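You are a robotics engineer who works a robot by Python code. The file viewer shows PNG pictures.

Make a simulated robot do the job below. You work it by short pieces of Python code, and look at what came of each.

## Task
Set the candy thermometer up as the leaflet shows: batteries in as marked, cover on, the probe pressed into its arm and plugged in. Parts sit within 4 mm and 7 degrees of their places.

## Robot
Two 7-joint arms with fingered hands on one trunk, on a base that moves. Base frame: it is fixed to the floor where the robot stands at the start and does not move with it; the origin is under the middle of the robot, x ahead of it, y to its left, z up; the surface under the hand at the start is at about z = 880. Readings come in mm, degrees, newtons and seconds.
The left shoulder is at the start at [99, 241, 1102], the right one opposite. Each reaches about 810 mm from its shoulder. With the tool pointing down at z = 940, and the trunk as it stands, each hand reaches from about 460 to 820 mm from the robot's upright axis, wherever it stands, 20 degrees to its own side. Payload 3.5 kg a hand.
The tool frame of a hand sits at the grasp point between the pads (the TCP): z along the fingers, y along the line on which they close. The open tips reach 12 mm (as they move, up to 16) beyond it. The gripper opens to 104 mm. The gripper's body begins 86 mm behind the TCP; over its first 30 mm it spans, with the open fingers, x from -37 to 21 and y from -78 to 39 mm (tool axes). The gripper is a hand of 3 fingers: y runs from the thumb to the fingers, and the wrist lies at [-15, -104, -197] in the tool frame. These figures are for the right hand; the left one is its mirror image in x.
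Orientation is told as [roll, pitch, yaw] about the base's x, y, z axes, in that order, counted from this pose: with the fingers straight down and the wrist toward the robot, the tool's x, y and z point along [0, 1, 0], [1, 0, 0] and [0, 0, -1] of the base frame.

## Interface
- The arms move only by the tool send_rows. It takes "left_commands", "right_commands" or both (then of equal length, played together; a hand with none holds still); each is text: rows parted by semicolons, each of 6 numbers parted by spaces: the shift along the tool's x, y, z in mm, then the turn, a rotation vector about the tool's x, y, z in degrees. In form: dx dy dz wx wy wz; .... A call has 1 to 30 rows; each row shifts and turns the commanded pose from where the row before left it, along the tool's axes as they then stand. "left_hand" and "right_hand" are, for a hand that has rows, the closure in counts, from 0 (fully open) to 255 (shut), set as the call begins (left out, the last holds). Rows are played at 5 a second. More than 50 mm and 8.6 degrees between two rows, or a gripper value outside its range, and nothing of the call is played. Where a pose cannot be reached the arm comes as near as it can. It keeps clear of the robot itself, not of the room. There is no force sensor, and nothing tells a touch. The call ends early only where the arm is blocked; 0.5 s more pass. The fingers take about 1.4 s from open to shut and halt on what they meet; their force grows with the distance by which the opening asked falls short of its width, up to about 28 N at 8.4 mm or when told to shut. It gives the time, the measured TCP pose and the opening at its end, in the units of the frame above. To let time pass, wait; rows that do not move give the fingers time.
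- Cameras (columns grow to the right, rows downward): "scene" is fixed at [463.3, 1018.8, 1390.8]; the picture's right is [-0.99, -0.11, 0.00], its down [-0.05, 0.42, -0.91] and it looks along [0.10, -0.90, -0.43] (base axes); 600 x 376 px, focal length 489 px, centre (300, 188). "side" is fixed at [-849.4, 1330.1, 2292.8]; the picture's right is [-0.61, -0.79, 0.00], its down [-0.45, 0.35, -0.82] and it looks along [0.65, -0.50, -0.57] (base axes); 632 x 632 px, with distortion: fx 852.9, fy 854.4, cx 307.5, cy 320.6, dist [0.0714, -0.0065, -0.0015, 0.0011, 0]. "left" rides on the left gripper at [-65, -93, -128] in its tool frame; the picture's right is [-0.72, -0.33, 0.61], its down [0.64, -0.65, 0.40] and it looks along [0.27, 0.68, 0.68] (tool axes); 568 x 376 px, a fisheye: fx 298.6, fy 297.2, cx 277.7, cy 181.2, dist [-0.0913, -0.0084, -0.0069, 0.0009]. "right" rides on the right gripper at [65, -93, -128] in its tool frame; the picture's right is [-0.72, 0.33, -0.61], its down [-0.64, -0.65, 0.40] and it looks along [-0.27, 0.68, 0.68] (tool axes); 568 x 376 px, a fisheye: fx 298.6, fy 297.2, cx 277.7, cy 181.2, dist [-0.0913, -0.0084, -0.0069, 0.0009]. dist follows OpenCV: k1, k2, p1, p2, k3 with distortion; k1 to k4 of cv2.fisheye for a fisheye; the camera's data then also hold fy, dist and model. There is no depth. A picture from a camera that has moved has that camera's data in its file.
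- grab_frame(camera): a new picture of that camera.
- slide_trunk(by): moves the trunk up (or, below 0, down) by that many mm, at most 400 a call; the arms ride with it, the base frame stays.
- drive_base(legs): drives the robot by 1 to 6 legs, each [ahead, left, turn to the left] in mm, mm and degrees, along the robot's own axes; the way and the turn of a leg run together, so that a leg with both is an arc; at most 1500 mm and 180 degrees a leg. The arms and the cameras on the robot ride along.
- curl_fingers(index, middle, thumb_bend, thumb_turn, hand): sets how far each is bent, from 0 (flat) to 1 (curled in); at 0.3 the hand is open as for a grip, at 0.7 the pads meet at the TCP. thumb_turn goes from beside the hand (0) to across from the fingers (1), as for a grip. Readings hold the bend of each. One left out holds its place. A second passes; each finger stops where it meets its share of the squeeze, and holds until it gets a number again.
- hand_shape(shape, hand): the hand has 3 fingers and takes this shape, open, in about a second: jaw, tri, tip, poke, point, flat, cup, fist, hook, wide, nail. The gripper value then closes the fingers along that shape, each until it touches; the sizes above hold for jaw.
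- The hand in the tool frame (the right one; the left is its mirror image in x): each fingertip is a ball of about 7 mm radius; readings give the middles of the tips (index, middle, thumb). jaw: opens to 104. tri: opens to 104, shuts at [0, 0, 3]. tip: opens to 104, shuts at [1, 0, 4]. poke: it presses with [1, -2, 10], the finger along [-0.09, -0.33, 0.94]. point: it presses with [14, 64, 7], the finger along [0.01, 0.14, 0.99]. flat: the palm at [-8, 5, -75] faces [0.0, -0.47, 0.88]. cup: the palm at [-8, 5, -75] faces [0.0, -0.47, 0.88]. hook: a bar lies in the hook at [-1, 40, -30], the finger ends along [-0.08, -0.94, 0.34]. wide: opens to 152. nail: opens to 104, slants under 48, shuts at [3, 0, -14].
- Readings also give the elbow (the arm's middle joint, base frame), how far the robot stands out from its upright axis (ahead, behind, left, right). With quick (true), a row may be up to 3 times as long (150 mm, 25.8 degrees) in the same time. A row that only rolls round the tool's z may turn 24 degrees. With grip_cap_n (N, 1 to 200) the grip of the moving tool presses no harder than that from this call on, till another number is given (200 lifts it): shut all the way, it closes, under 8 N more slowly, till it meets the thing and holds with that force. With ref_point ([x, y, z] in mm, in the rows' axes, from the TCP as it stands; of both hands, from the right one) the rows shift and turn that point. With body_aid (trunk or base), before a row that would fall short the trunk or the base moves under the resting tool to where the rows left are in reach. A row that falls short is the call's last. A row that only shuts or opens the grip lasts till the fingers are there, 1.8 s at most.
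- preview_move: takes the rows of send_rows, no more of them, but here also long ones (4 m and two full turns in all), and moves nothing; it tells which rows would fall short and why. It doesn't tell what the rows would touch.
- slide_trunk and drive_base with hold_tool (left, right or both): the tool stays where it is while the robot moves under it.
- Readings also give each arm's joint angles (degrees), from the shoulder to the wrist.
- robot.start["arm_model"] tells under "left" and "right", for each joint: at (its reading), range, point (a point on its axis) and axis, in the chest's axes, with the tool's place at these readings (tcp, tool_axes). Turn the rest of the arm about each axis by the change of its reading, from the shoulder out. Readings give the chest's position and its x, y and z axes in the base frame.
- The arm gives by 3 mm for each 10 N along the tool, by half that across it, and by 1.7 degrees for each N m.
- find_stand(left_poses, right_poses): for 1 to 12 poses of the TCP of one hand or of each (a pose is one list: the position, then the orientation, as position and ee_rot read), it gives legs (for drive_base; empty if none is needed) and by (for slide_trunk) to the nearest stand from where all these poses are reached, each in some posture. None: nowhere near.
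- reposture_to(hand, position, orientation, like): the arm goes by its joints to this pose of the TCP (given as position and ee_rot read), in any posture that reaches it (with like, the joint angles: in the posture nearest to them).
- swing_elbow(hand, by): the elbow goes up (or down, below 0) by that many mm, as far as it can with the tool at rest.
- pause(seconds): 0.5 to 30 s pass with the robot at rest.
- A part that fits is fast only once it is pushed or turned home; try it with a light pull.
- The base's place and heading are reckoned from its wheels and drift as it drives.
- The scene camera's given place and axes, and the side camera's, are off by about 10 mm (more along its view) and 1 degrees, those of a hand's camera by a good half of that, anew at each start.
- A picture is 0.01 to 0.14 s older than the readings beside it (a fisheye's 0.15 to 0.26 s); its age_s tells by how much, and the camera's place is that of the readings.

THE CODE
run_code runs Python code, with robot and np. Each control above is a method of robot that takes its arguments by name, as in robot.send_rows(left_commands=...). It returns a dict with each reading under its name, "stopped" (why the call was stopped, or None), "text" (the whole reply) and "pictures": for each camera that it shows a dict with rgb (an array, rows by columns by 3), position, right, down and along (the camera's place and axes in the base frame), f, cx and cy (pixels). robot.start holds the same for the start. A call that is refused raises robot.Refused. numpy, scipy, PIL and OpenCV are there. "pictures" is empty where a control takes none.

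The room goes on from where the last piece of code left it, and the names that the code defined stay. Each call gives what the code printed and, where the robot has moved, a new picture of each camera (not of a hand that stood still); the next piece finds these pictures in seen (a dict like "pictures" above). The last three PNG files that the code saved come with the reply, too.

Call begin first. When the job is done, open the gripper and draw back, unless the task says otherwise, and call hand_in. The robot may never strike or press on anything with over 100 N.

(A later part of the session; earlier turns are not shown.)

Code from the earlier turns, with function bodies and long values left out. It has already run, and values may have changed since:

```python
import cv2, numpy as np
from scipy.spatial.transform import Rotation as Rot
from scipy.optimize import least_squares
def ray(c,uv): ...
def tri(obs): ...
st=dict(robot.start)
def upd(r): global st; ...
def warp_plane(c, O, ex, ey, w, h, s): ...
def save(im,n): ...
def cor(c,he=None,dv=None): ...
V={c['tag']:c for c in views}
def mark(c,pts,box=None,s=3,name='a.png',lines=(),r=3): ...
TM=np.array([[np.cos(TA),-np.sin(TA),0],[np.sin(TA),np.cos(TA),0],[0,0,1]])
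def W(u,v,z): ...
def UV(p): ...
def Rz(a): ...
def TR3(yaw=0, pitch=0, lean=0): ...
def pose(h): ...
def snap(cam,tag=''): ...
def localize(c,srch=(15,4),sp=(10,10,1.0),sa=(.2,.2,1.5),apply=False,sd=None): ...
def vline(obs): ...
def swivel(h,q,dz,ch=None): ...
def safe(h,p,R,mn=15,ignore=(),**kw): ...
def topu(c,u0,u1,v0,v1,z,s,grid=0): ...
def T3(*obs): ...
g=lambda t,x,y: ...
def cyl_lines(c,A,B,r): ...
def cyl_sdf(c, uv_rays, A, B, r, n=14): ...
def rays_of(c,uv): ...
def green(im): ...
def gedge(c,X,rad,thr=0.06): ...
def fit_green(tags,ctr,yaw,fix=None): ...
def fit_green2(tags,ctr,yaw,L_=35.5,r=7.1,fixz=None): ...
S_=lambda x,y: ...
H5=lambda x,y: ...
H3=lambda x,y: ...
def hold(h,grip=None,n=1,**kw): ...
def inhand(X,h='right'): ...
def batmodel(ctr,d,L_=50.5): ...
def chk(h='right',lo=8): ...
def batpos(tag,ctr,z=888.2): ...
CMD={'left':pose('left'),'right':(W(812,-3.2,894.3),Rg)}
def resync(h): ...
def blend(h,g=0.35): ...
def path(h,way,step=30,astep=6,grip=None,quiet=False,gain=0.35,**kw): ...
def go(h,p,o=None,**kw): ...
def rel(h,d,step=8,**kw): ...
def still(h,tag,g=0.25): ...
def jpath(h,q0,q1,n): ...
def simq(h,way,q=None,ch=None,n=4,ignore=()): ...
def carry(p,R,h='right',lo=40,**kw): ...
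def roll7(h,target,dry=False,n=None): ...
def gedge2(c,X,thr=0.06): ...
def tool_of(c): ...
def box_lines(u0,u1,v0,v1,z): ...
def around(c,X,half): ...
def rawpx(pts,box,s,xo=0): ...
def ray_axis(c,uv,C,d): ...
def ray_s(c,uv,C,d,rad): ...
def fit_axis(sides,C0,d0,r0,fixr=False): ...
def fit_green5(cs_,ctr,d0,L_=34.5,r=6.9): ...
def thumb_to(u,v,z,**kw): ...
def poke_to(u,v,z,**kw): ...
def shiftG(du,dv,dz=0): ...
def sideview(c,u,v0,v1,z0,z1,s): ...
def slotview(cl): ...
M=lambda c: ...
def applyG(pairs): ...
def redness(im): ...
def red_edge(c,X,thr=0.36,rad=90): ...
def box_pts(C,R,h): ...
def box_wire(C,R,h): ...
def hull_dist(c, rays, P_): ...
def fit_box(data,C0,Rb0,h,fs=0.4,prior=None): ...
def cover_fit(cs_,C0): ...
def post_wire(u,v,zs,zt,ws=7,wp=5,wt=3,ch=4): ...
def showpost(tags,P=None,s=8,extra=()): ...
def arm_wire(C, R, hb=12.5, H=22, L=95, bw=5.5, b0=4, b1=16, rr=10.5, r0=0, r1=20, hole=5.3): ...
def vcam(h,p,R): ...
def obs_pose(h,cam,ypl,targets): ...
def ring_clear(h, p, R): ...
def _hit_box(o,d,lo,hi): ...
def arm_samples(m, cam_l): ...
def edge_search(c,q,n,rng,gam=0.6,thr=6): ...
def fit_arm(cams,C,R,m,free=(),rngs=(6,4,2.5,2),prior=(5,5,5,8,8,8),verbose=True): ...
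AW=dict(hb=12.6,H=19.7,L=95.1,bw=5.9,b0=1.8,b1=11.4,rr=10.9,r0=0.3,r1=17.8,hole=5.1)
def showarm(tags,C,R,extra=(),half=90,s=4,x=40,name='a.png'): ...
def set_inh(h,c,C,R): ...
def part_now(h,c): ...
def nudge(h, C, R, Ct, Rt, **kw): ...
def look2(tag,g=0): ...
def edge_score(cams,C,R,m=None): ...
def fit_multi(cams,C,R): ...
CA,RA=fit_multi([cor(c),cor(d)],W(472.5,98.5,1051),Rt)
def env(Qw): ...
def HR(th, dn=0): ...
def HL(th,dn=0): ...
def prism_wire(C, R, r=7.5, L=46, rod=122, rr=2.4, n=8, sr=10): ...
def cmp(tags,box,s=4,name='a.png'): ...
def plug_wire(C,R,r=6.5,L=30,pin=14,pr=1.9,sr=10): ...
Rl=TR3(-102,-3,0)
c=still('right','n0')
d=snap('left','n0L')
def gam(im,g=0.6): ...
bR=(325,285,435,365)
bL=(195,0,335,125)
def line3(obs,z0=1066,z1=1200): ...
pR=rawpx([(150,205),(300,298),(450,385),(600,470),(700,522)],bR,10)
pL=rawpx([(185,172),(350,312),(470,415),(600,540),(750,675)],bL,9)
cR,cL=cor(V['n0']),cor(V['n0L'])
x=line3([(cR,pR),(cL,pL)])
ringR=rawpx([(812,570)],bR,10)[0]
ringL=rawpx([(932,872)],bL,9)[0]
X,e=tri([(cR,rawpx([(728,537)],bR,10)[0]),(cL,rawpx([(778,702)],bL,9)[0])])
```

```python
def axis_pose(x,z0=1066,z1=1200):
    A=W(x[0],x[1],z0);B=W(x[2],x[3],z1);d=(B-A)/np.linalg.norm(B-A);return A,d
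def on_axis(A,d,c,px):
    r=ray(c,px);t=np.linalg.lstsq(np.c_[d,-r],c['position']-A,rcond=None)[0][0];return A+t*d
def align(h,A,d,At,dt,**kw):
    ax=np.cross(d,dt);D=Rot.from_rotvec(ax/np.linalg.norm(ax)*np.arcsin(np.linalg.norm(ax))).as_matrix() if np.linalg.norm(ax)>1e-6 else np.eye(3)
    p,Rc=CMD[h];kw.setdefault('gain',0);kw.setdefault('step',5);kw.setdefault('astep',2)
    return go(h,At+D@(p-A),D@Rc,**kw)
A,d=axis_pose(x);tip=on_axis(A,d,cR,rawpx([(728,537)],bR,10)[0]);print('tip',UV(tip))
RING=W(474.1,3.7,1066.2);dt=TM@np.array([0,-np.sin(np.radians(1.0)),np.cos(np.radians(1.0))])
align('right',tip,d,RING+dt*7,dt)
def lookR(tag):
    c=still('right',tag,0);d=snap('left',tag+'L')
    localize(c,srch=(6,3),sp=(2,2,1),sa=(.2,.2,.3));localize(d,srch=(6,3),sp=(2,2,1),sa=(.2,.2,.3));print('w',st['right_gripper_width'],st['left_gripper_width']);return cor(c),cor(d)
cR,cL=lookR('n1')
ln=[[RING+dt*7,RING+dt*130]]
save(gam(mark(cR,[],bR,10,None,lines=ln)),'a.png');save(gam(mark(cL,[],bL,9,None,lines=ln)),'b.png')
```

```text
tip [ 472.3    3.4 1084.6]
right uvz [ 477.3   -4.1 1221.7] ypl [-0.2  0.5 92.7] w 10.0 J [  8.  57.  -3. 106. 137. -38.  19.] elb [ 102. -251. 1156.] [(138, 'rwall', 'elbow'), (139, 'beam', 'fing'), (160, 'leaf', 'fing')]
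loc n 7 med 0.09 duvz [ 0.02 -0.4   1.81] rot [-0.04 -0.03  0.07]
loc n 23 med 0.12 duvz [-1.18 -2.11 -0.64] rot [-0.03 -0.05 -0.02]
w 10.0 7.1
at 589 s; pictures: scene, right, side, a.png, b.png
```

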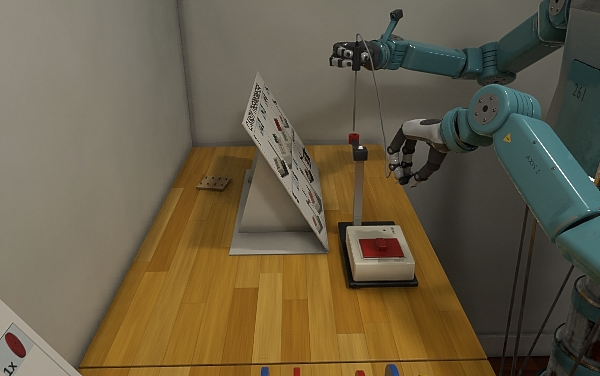

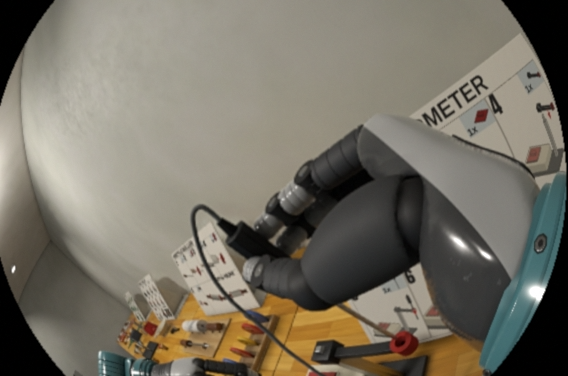

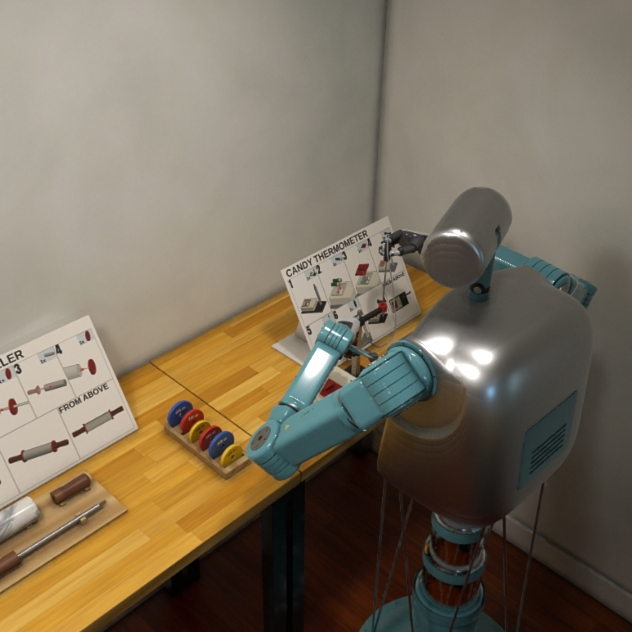

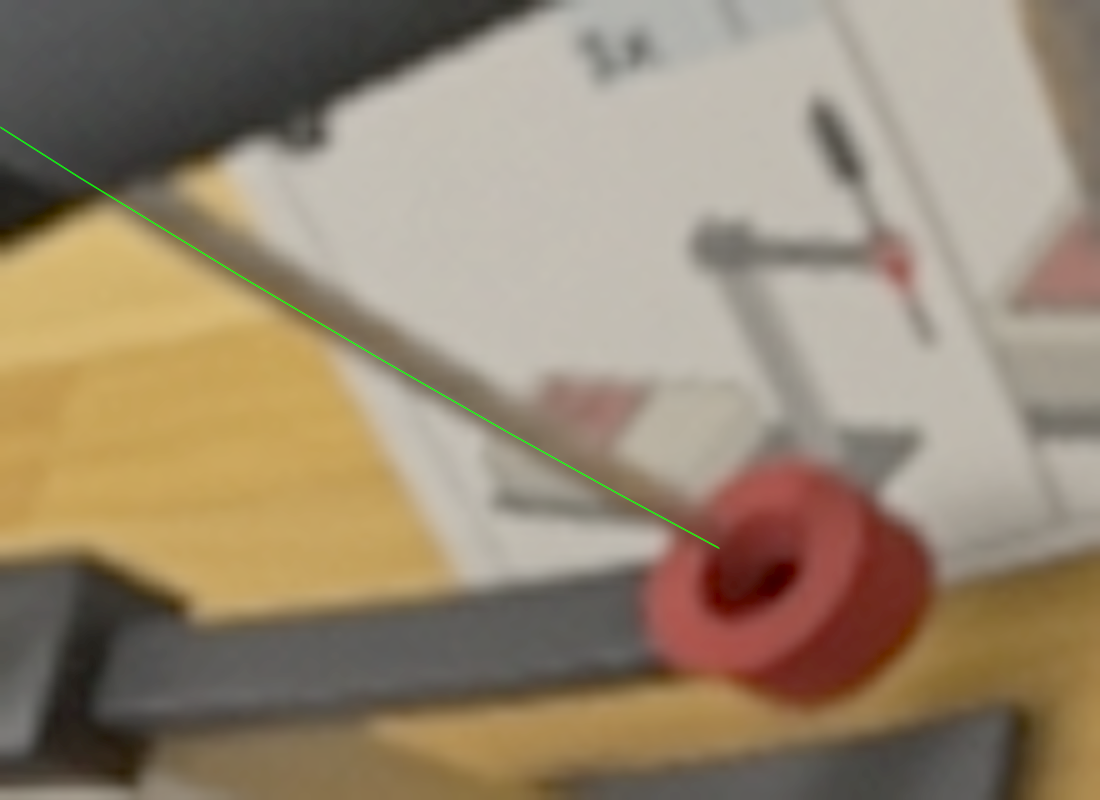

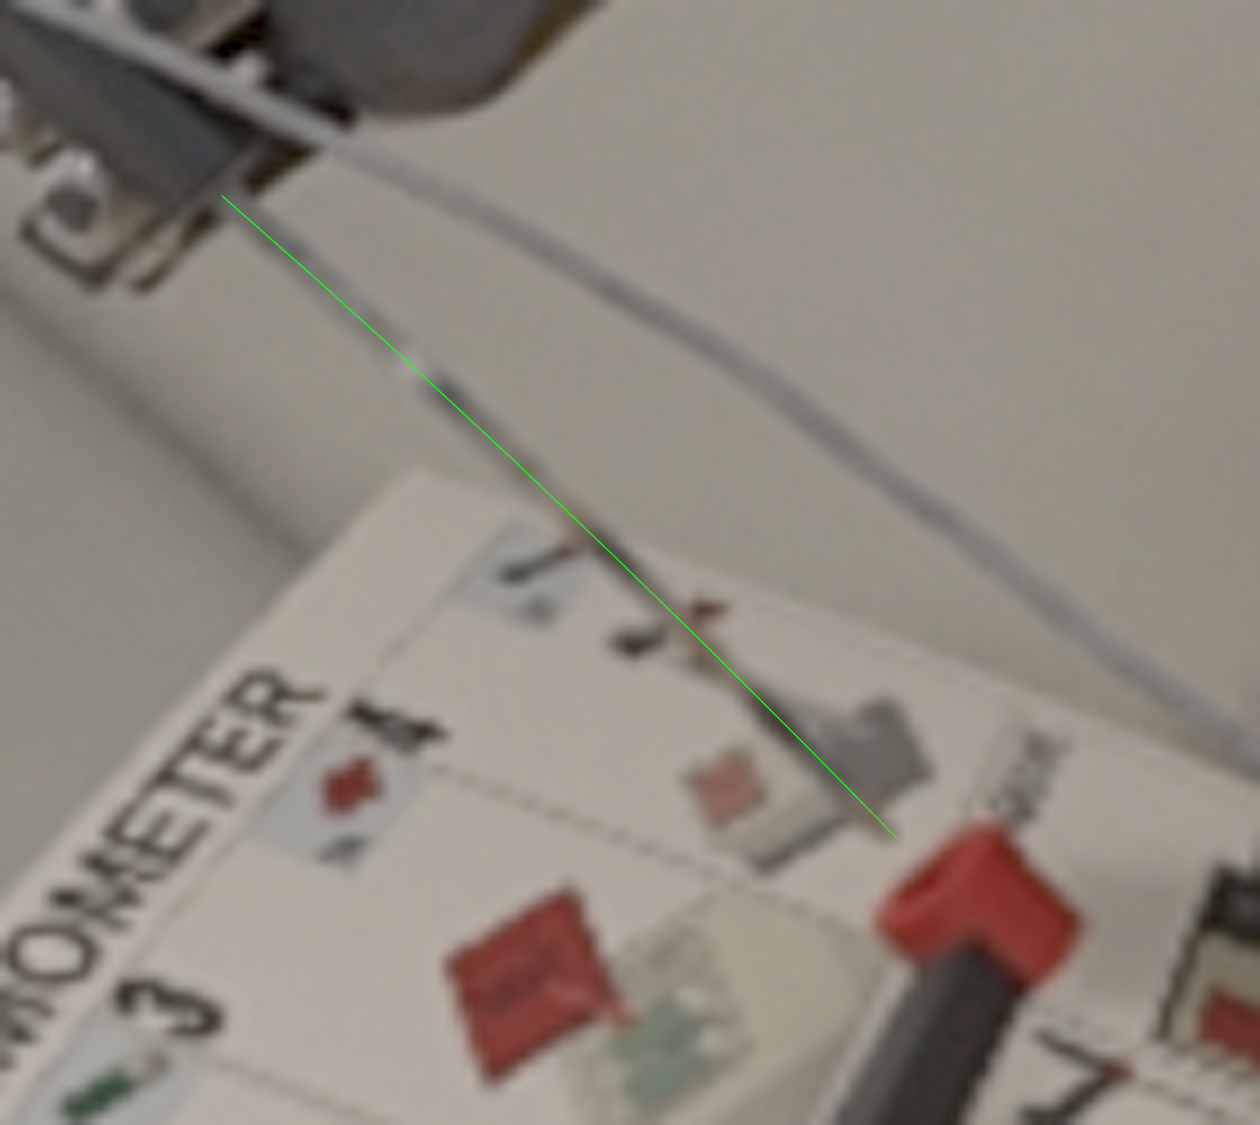

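```python
rel('right',[-0.4,0.7,0],gain=0,quiet=True)
go('right',CMD['right'][0]-dt*28,CMD['right'][1],step=3,gain=0)
cR,cL=lookR('n2')
ln=[[RING-dt*21,RING+dt*100]]
save(gam(mark(cR,[],bR,10,None,lines=ln)),'a.png');save(gam(mark(cL,[],(215,15,355,140),9,None,lines=ln)),'b.png')
```

```text
right uvz [ 476.7   -4.1 1195. ] ypl [-0.2  0.6 92.7] w 10.0 J [  7.  54.  -3. 104. 136. -40.  15.] elb [  97. -241. 1141.] [(113, 'beam', 'fing'), (148, 'leaf', 'fing'), (148, 'rwall', 'elbow')]
loc n 6 med 0.10 duvz [-0.24  1.6   2.5 ] rot [ 0.01 -0.01  0.09]
loc n 23 med 0.10 duvz [-1.22 -2.09 -0.59] rot [-0.02 -0.04 -0.02]
w 10.0 8.0
at 593 s; pictures: scene, right, side, a.png, b.png
```

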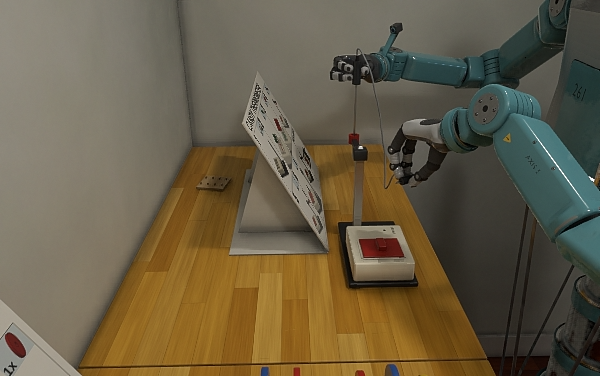

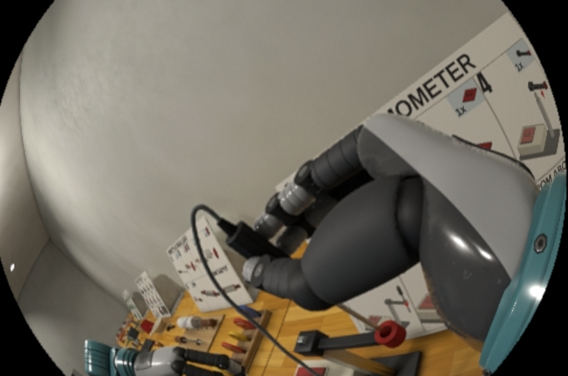

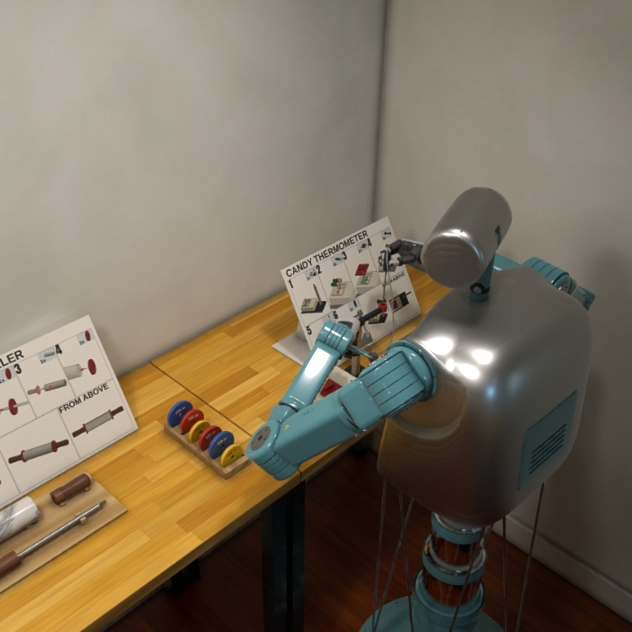

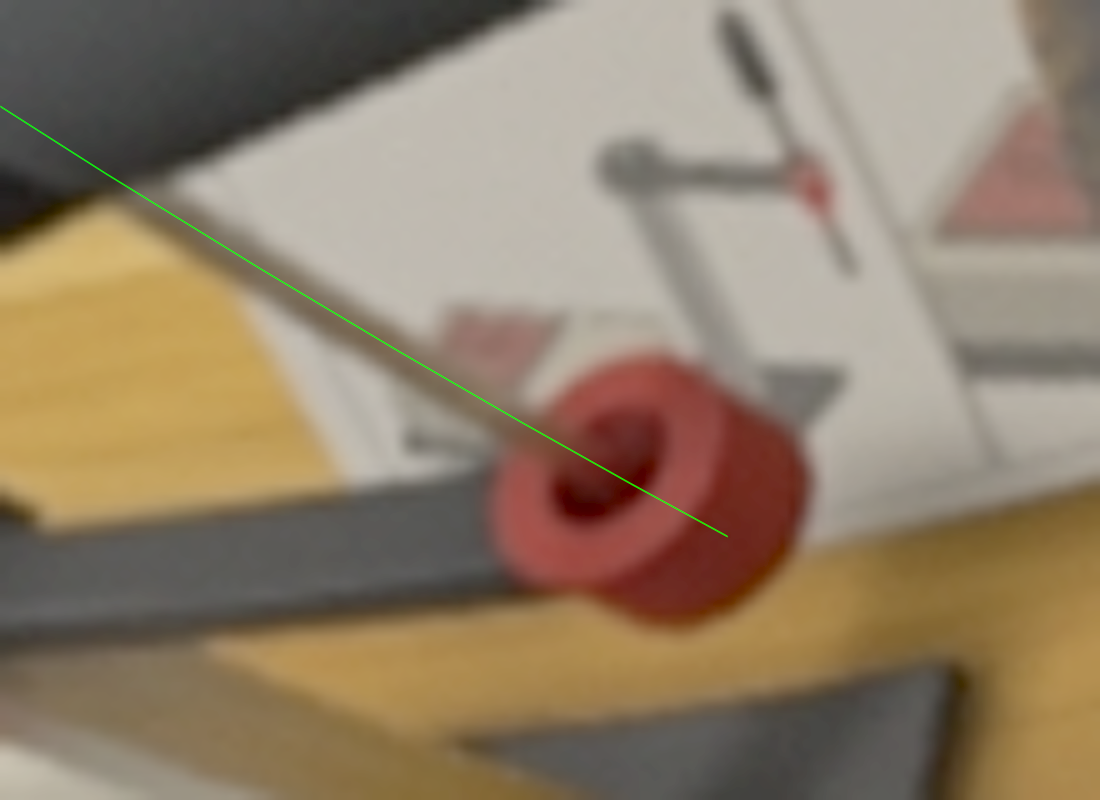

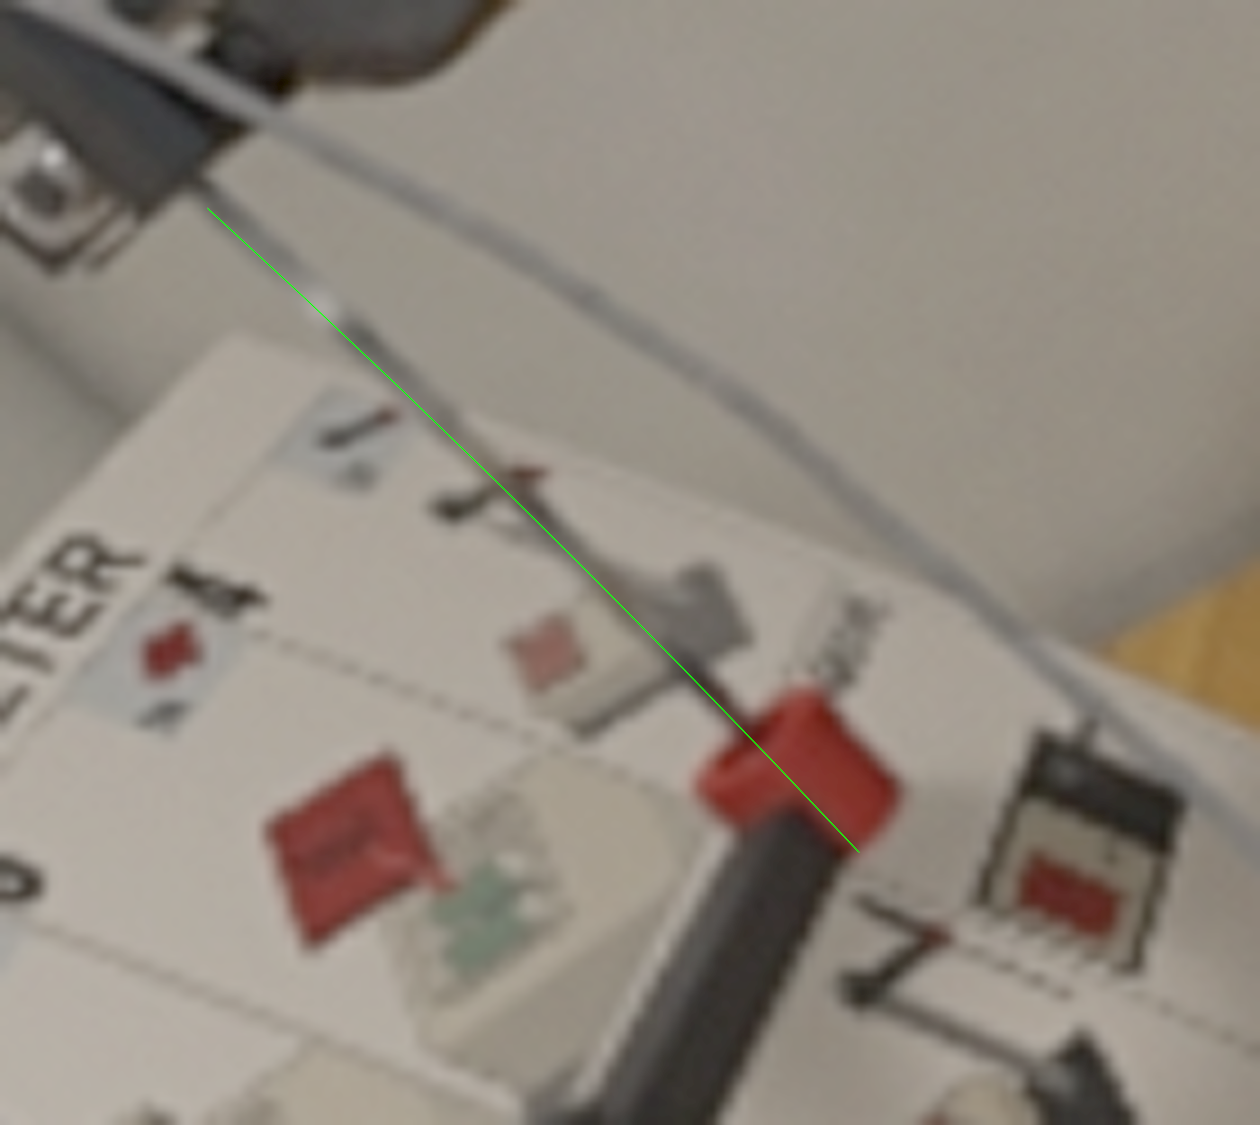

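```python
go('right',CMD['right'][0]-dt*45+TM@np.array([0.4,0,0]),CMD['right'][1],step=5,gain=0)
cR,cL=lookR('n3');chk('right',8)
e=UV(pose('right')[0]-CMD['right'][0]);print(e)
if e[2]<3:
    go('right',CMD['right'][0]-dt*45,CMD['right'][1],step=5,gain=0)
    cR,cL=lookR('n4')
ln=[[RING-dt*110,RING+dt*60]]
save(gam(mark(cR,[],(180,180,440,376),5,None)),'a.png');save(np.hstack([gam(mark(cor(V[t]),[],(235,30,395,190),5,None)) for t in('n3L','n4L')]),'b.png')
```

```text
right uvz [ 477.7   -2.3 1149.5] ypl [-0.2  0.5 92.7] w 9.2 J [  6.  49.  -4.  99. 136. -43.   8.] elb [  94. -223. 1117.] [(73, 'beam', 'fing'), (125, 'leaf', 'fing'), (129, 'wedge', 'fing')]
loc n 9 med 0.08 duvz [-1.18  0.48  2.48] rot [-0.05  0.01  0.04]
loc n 21 med 0.11 duvz [-0.69 -2.16 -1.43] rot [-0.15 -0.09 -0.08]
w 9.2 8.1
[-0.1 -0.1  0.1]
right uvz [ 476.9   -1.3 1103.7] ypl [-0.2  0.5 92.6] w 9.1 J [  5.  43.  -5.  93. 135. -47.   1.] elb [  91. -203. 1096.] [(39, 'beam', 'fing'), (103, 'leaf', 'fing'), (106, 'wedge', 'fing')]
loc n 19 med 0.10 duvz [-0.06  1.27  1.74] rot [-0.03 -0.09  0.12]
loc n 22 med 0.10 duvz [-1.08 -1.98 -0.72] rot [-0.07 -0.02 -0.06]
w 9.1 8.1
at 598 s; pictures: scene, right, side, a.png, b.png
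```

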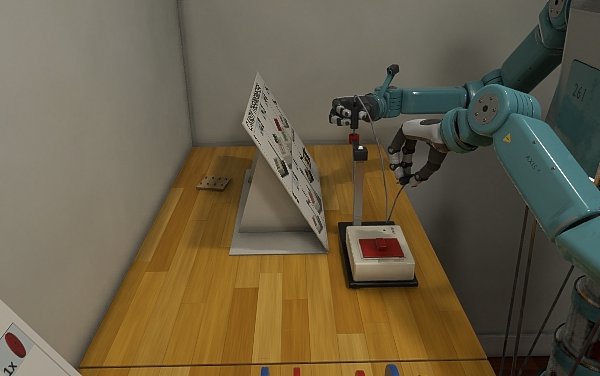

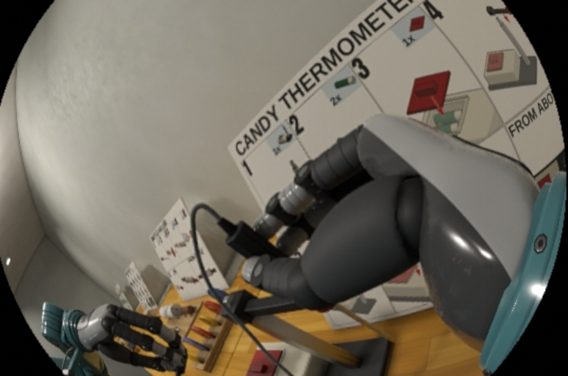

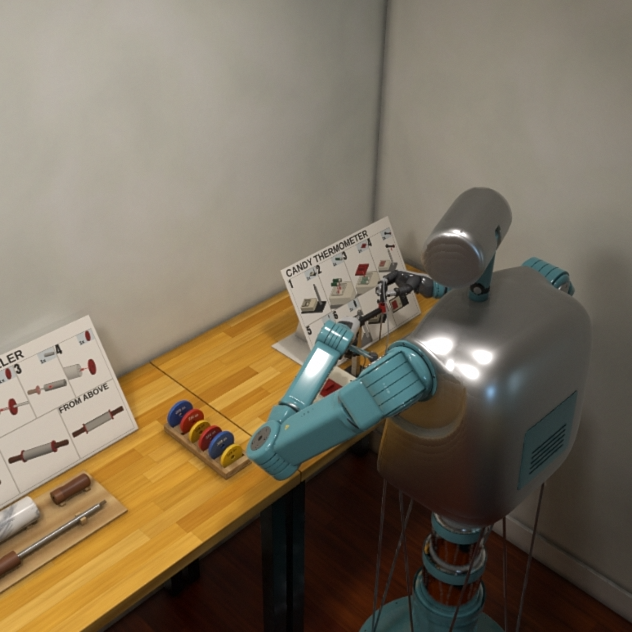

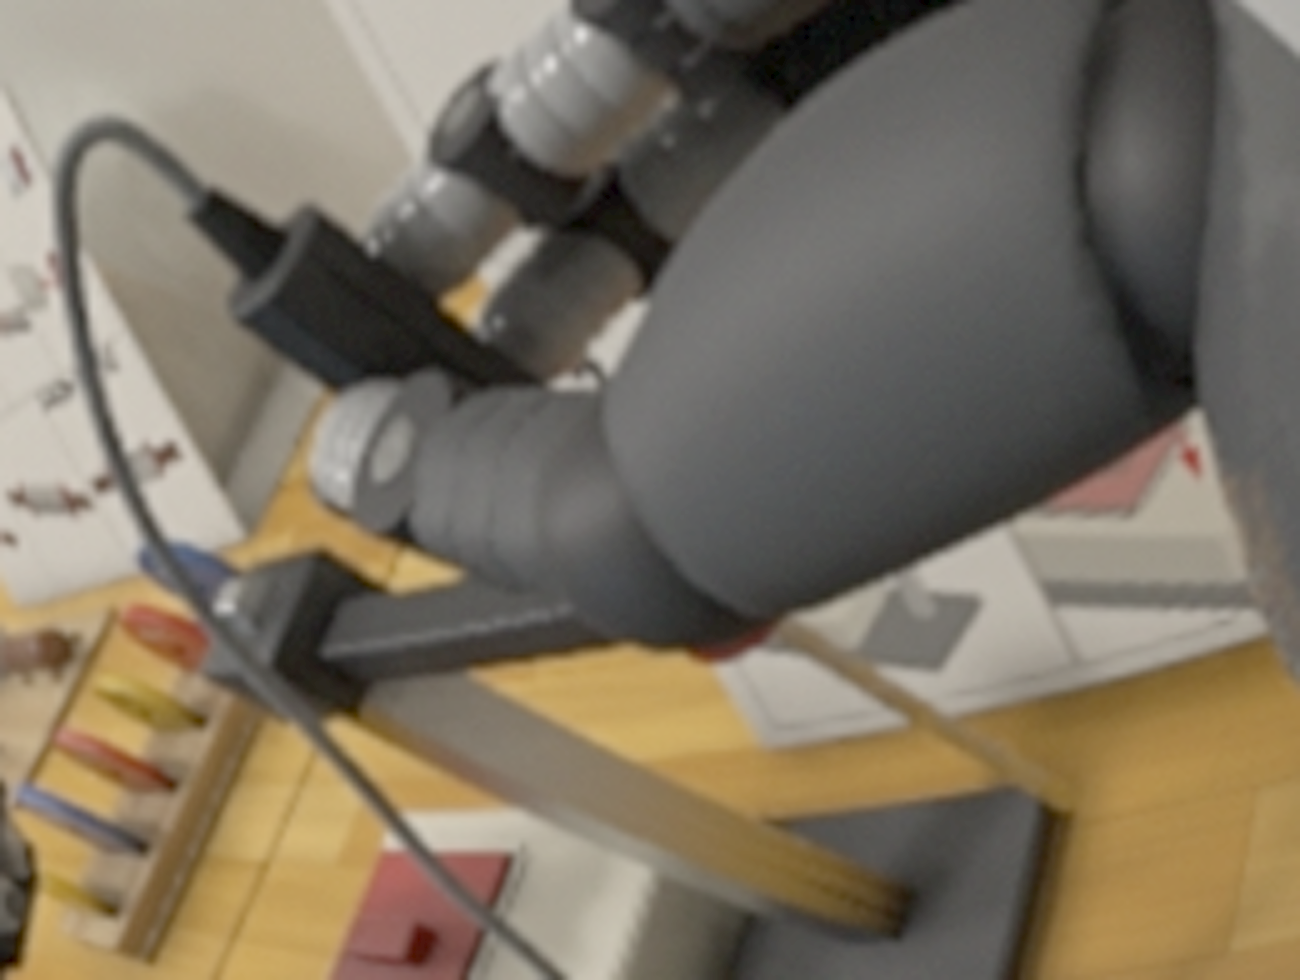

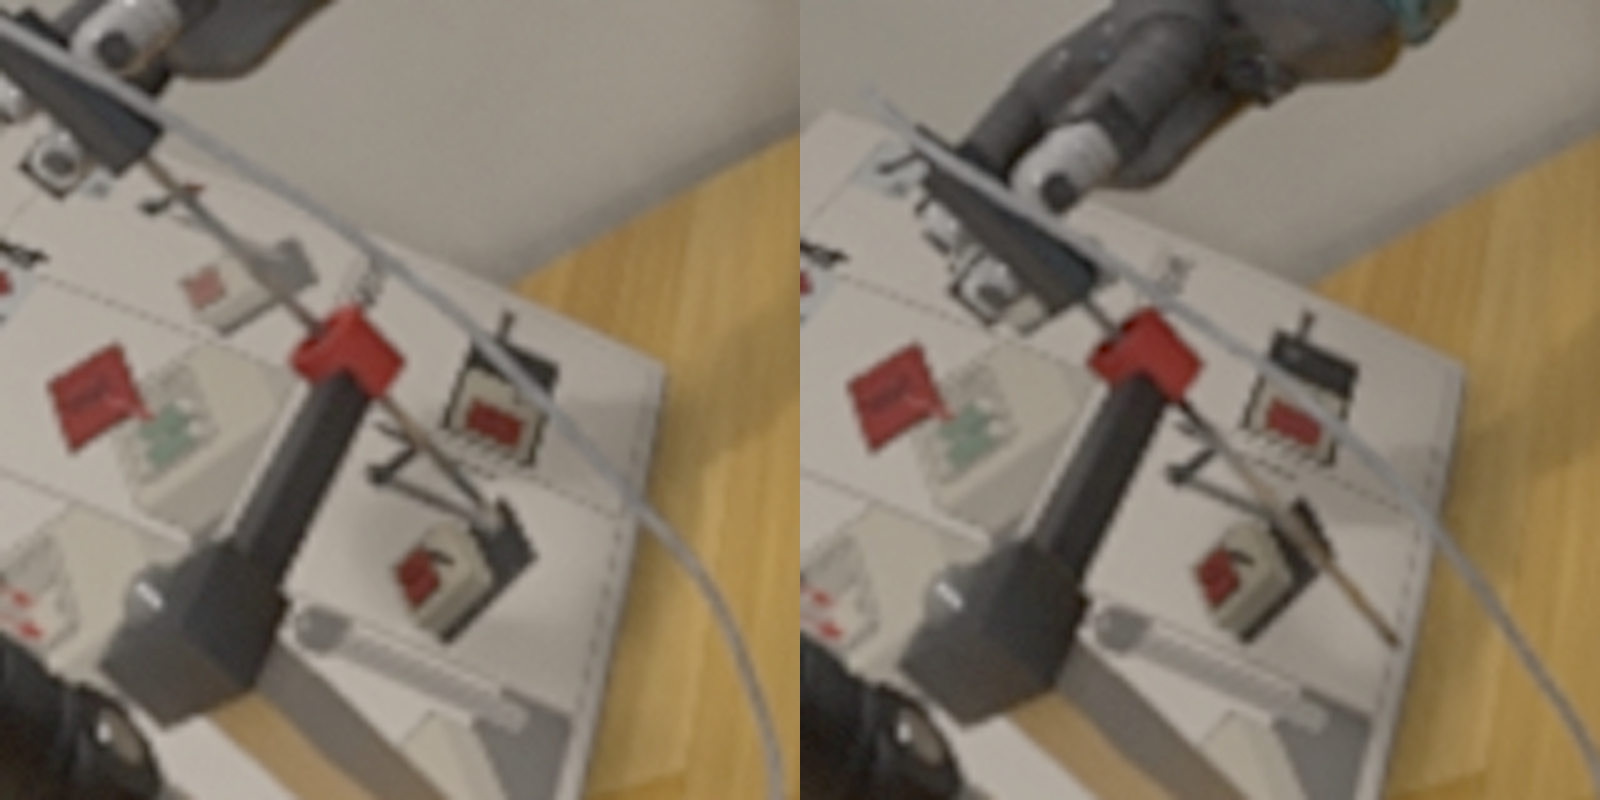

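```python
def faceview(c,P0,hw,z0,z1,s):
    d=P0-c['position'];d[2]=0;d/=np.linalg.norm(d);ex=np.array([d[1],-d[0],0])
    im=gam(warp_plane(c,np.r_[P0[:2],z1]-ex*hw,ex,[0,0,-1],2*hw,z1-z0,s).copy())
    for z in range(int(np.ceil(z0/5)*5),int(z1),5):
        y=int((z1-z)*s);cv2.line(im,(0,y),(10,y),(0,255,255),1)
        if z%10==0:cv2.putText(im,str(z),(12,y+4),0,0.4,(0,255,255),1)
    cv2.line(im,(int(hw*s),0),(int(hw*s),10),(0,255,255),1);return im
dvL=V['n4L']['dv'].copy();posL=cor(V['n4L'])
def stepdown(dz,tag):
    go('right',CMD['right'][0]-dt*dz,CMD['right'][1],step=2,gain=0,quiet=True)
    upd(robot.pause(seconds=0.5));d=snap('left',tag);localize(d,srch=(4,2),sp=(2,2,1),sa=(.2,.2,.3))
    print(tag,'cmd %.1f'%UV(CMD['right'][0])[2],'read',UV(pose('right')[0]).round(1),'w',st['right_gripper_width'])
    return faceview(cor(d),RING,22,1035,1115,8)
ims=[faceview(posL,RING,22,1035,1115,8)]
for i,dz in enumerate((6,3,3)):ims.append(stepdown(dz,'o%d'%i))
save(np.hstack(ims),'a.png')
```

```text
loc n 22 med 0.12 duvz [-0.87 -1.91 -1.01] rot [-0.14 -0.02 -0.1 ]
o0 cmd 1098.2 read [ 478.6   -0.3 1097.2] w 10.1
loc n 21 med 0.12 duvz [-0.82 -1.99 -1.15] rot [-0.14 -0.04 -0.08]
o1 cmd 1095.2 read [ 477.8   -2.2 1095.4] w 10.1
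loc n 22 med 0.11 duvz [-0.92 -1.84 -0.82] rot [-0.13 -0.01 -0.1 ]
o2 cmd 1092.2 read [ 477.9   -1.8 1092.1] w 10.1
at 602 s; pictures: scene, right, side, a.png
```

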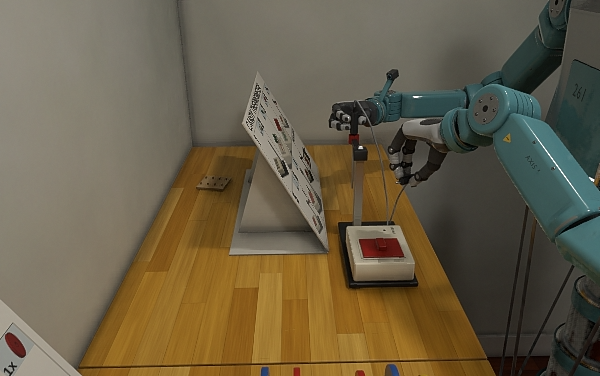

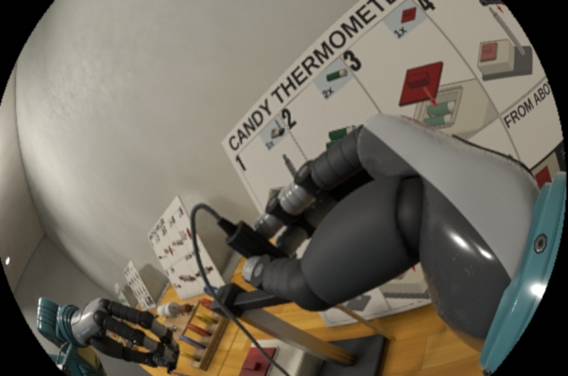

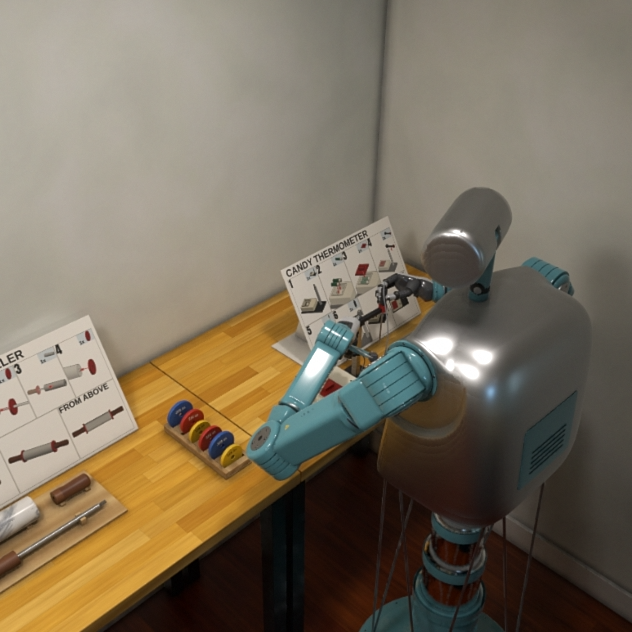

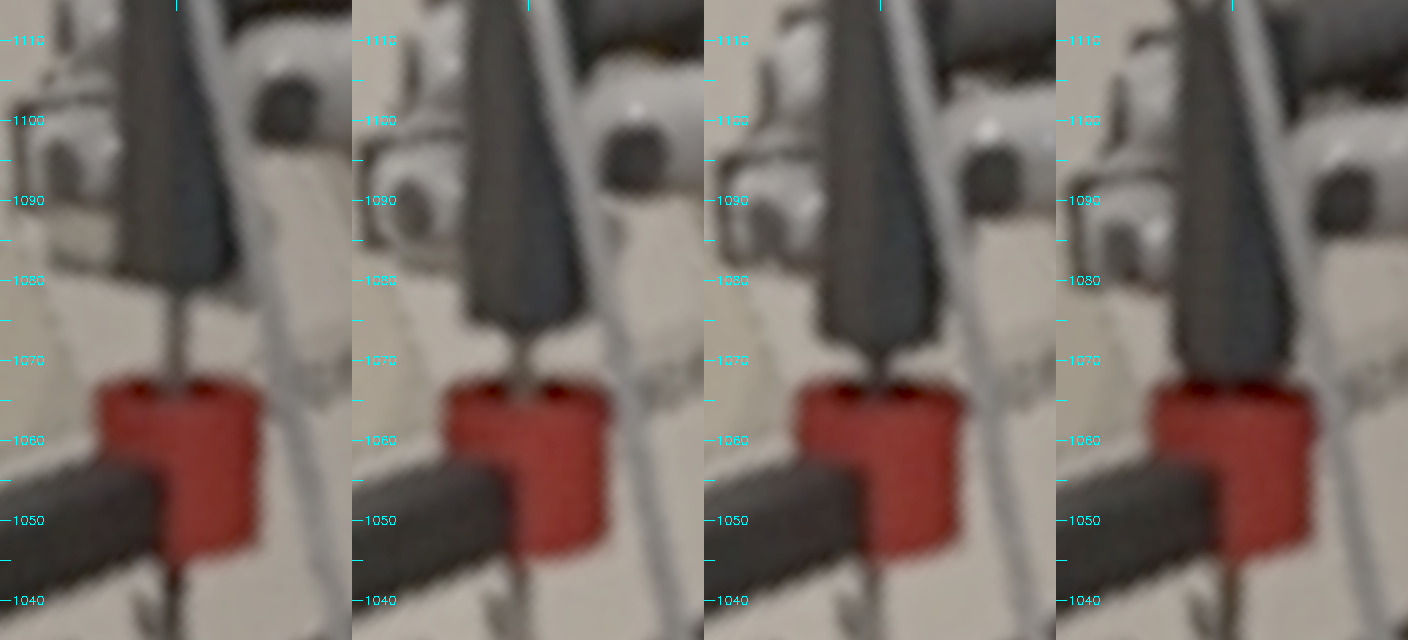

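```python
hold('right',255,n=2,grip_cap_n=24)
ims=[]
for i,dz in enumerate((2,2,2)):ims.append(stepdown(dz,'o%d'%(i+3)))
save(np.hstack(ims),'a.png')
def diffim(t0,t1,box,s=3,name='b.png'):
    a=V[t0]['rgb'].astype(float);b=V[t1]['rgb'].astype(float)
    df=np.clip(128+3*(b-a).mean(2),0,255).astype(np.uint8)[box[1]:box[3],box[0]:box[2]]
    save(cv2.resize(np.dstack([df]*3),None,fx=s,fy=s,interpolation=cv2.INTER_CUBIC),name)
diffim('o2','o5',(180,30,470,376))
```

```text
right w 8.4 [[7.1, 8.2, 4.0], [-10.1, 10.8, 4.6], [-0.8, -16.6, 2.9]]
loc n 22 med 0.12 duvz [-1.11 -1.97 -0.56] rot [-0.11  0.01 -0.08]
o3 cmd 1090.2 read [ 478.5   -1.5 1089.8] w 7.4
loc n 21 med 0.10 duvz [-1.02 -1.94 -0.77] rot [-0.1  -0.02 -0.08]
o4 cmd 1088.2 read [ 477.5   -1.9 1089.8] w 7.5
loc n 22 med 0.11 duvz [-1.16 -2.09 -0.71] rot [-0.07 -0.07 -0.04]
o5 cmd 1086.2 read [ 478.1   -1.7 1087.8] w 7.1
at 606 s; pictures: scene, right, side, a.png, b.png
```

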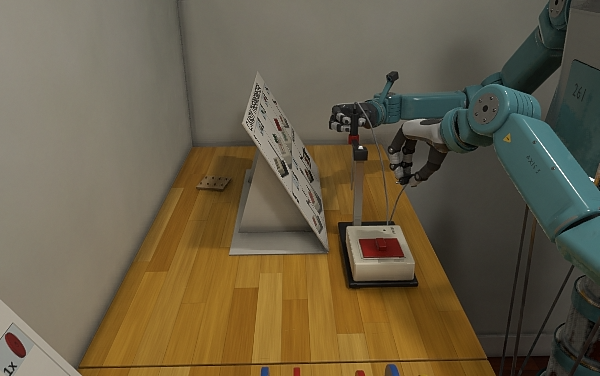

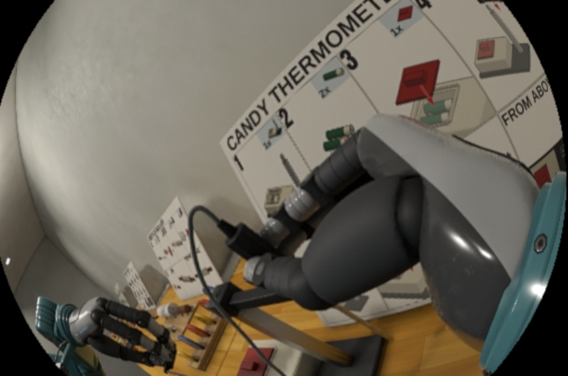

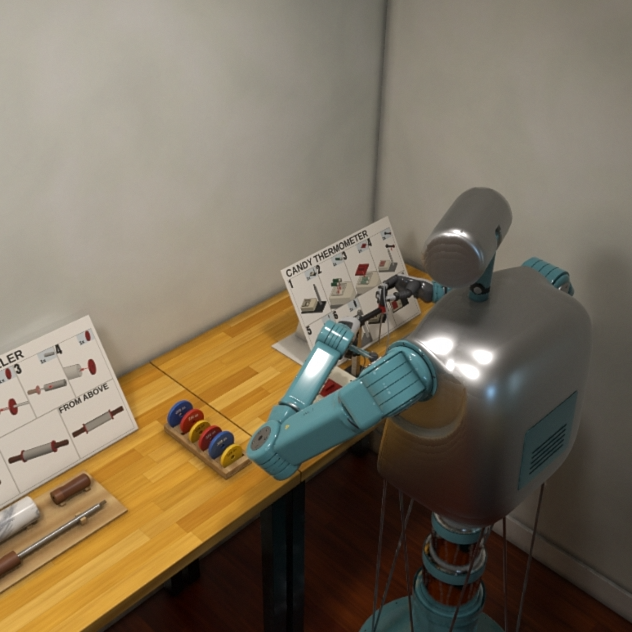

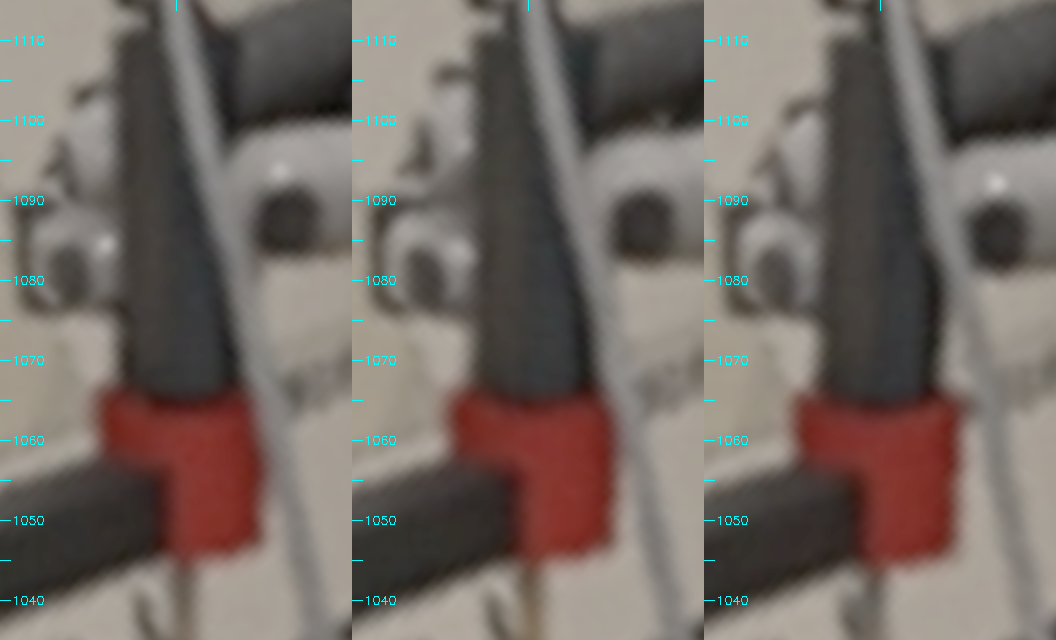

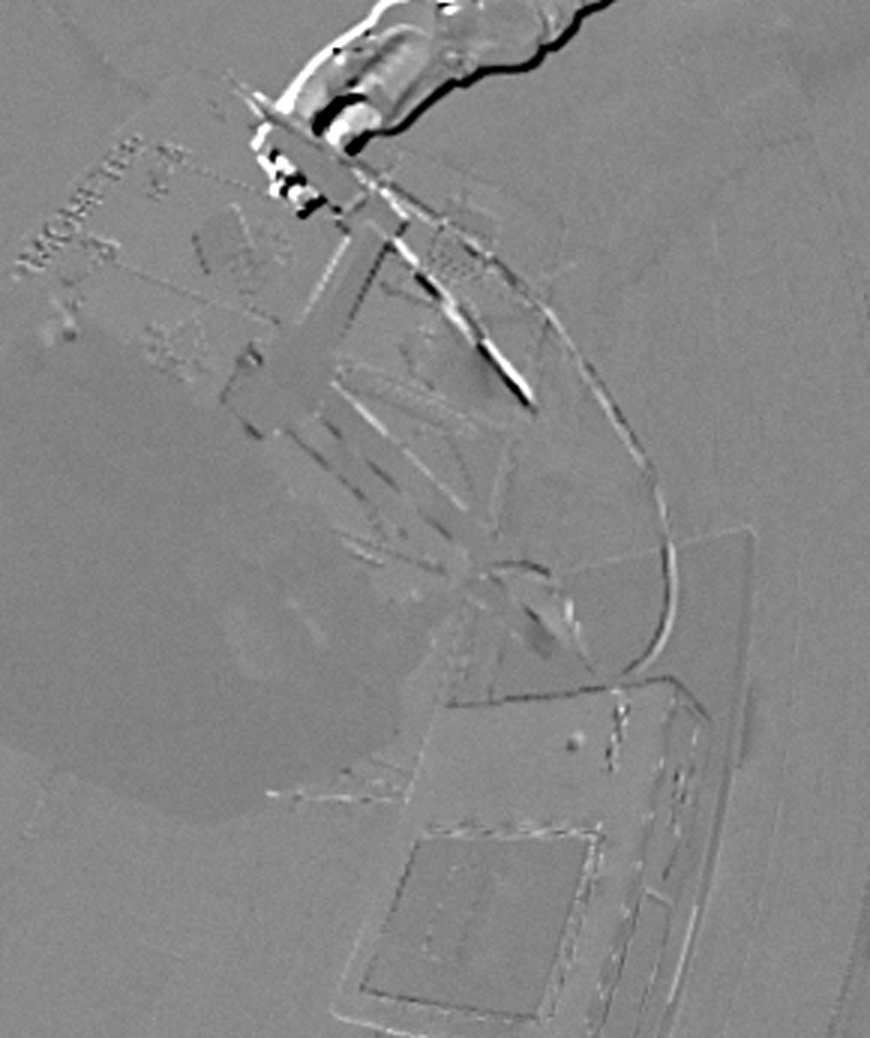

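```python
ims=[stepdown(2,'o6')]
diffim('o2','o6',(180,30,470,376))
for i,dz in enumerate((-4,-2.5,-2)):ims.append(stepdown(dz,'o%d'%(i+7)))
save(np.hstack(ims),'a.png');print(st['right_fingertips'])
```

```text
loc n 22 med 0.09 duvz [-1.03 -2.01 -0.79] rot [-0.06 -0.03 -0.04]
o6 cmd 1084.2 read [ 478.3   -2.9 1086.6] w 7.4
loc n 22 med 0.10 duvz [-1.08 -1.99 -0.66] rot [-0.06 -0.04 -0.05]
o7 cmd 1088.2 read [ 479.6   -1.6 1087.8] w 7.6
loc n 22 med 0.10 duvz [-0.96 -1.97 -0.89] rot [-0.1  -0.04 -0.07]
o8 cmd 1090.7 read [ 480.7   -1.9 1090.1] w 7.7
loc n 22 med 0.11 duvz [-0.96 -1.91 -1.  ] rot [-0.12 -0.04 -0.08]
o9 cmd 1092.7 read [ 477.9   -1.4 1092.2] w 7.7
[[6.1, 8.1, 4.2], [-10.7, 9.5, 5.0], [-0.7, -16.2, 3.2]]
at 611 s; pictures: scene, right, side, b.png, a.png
```

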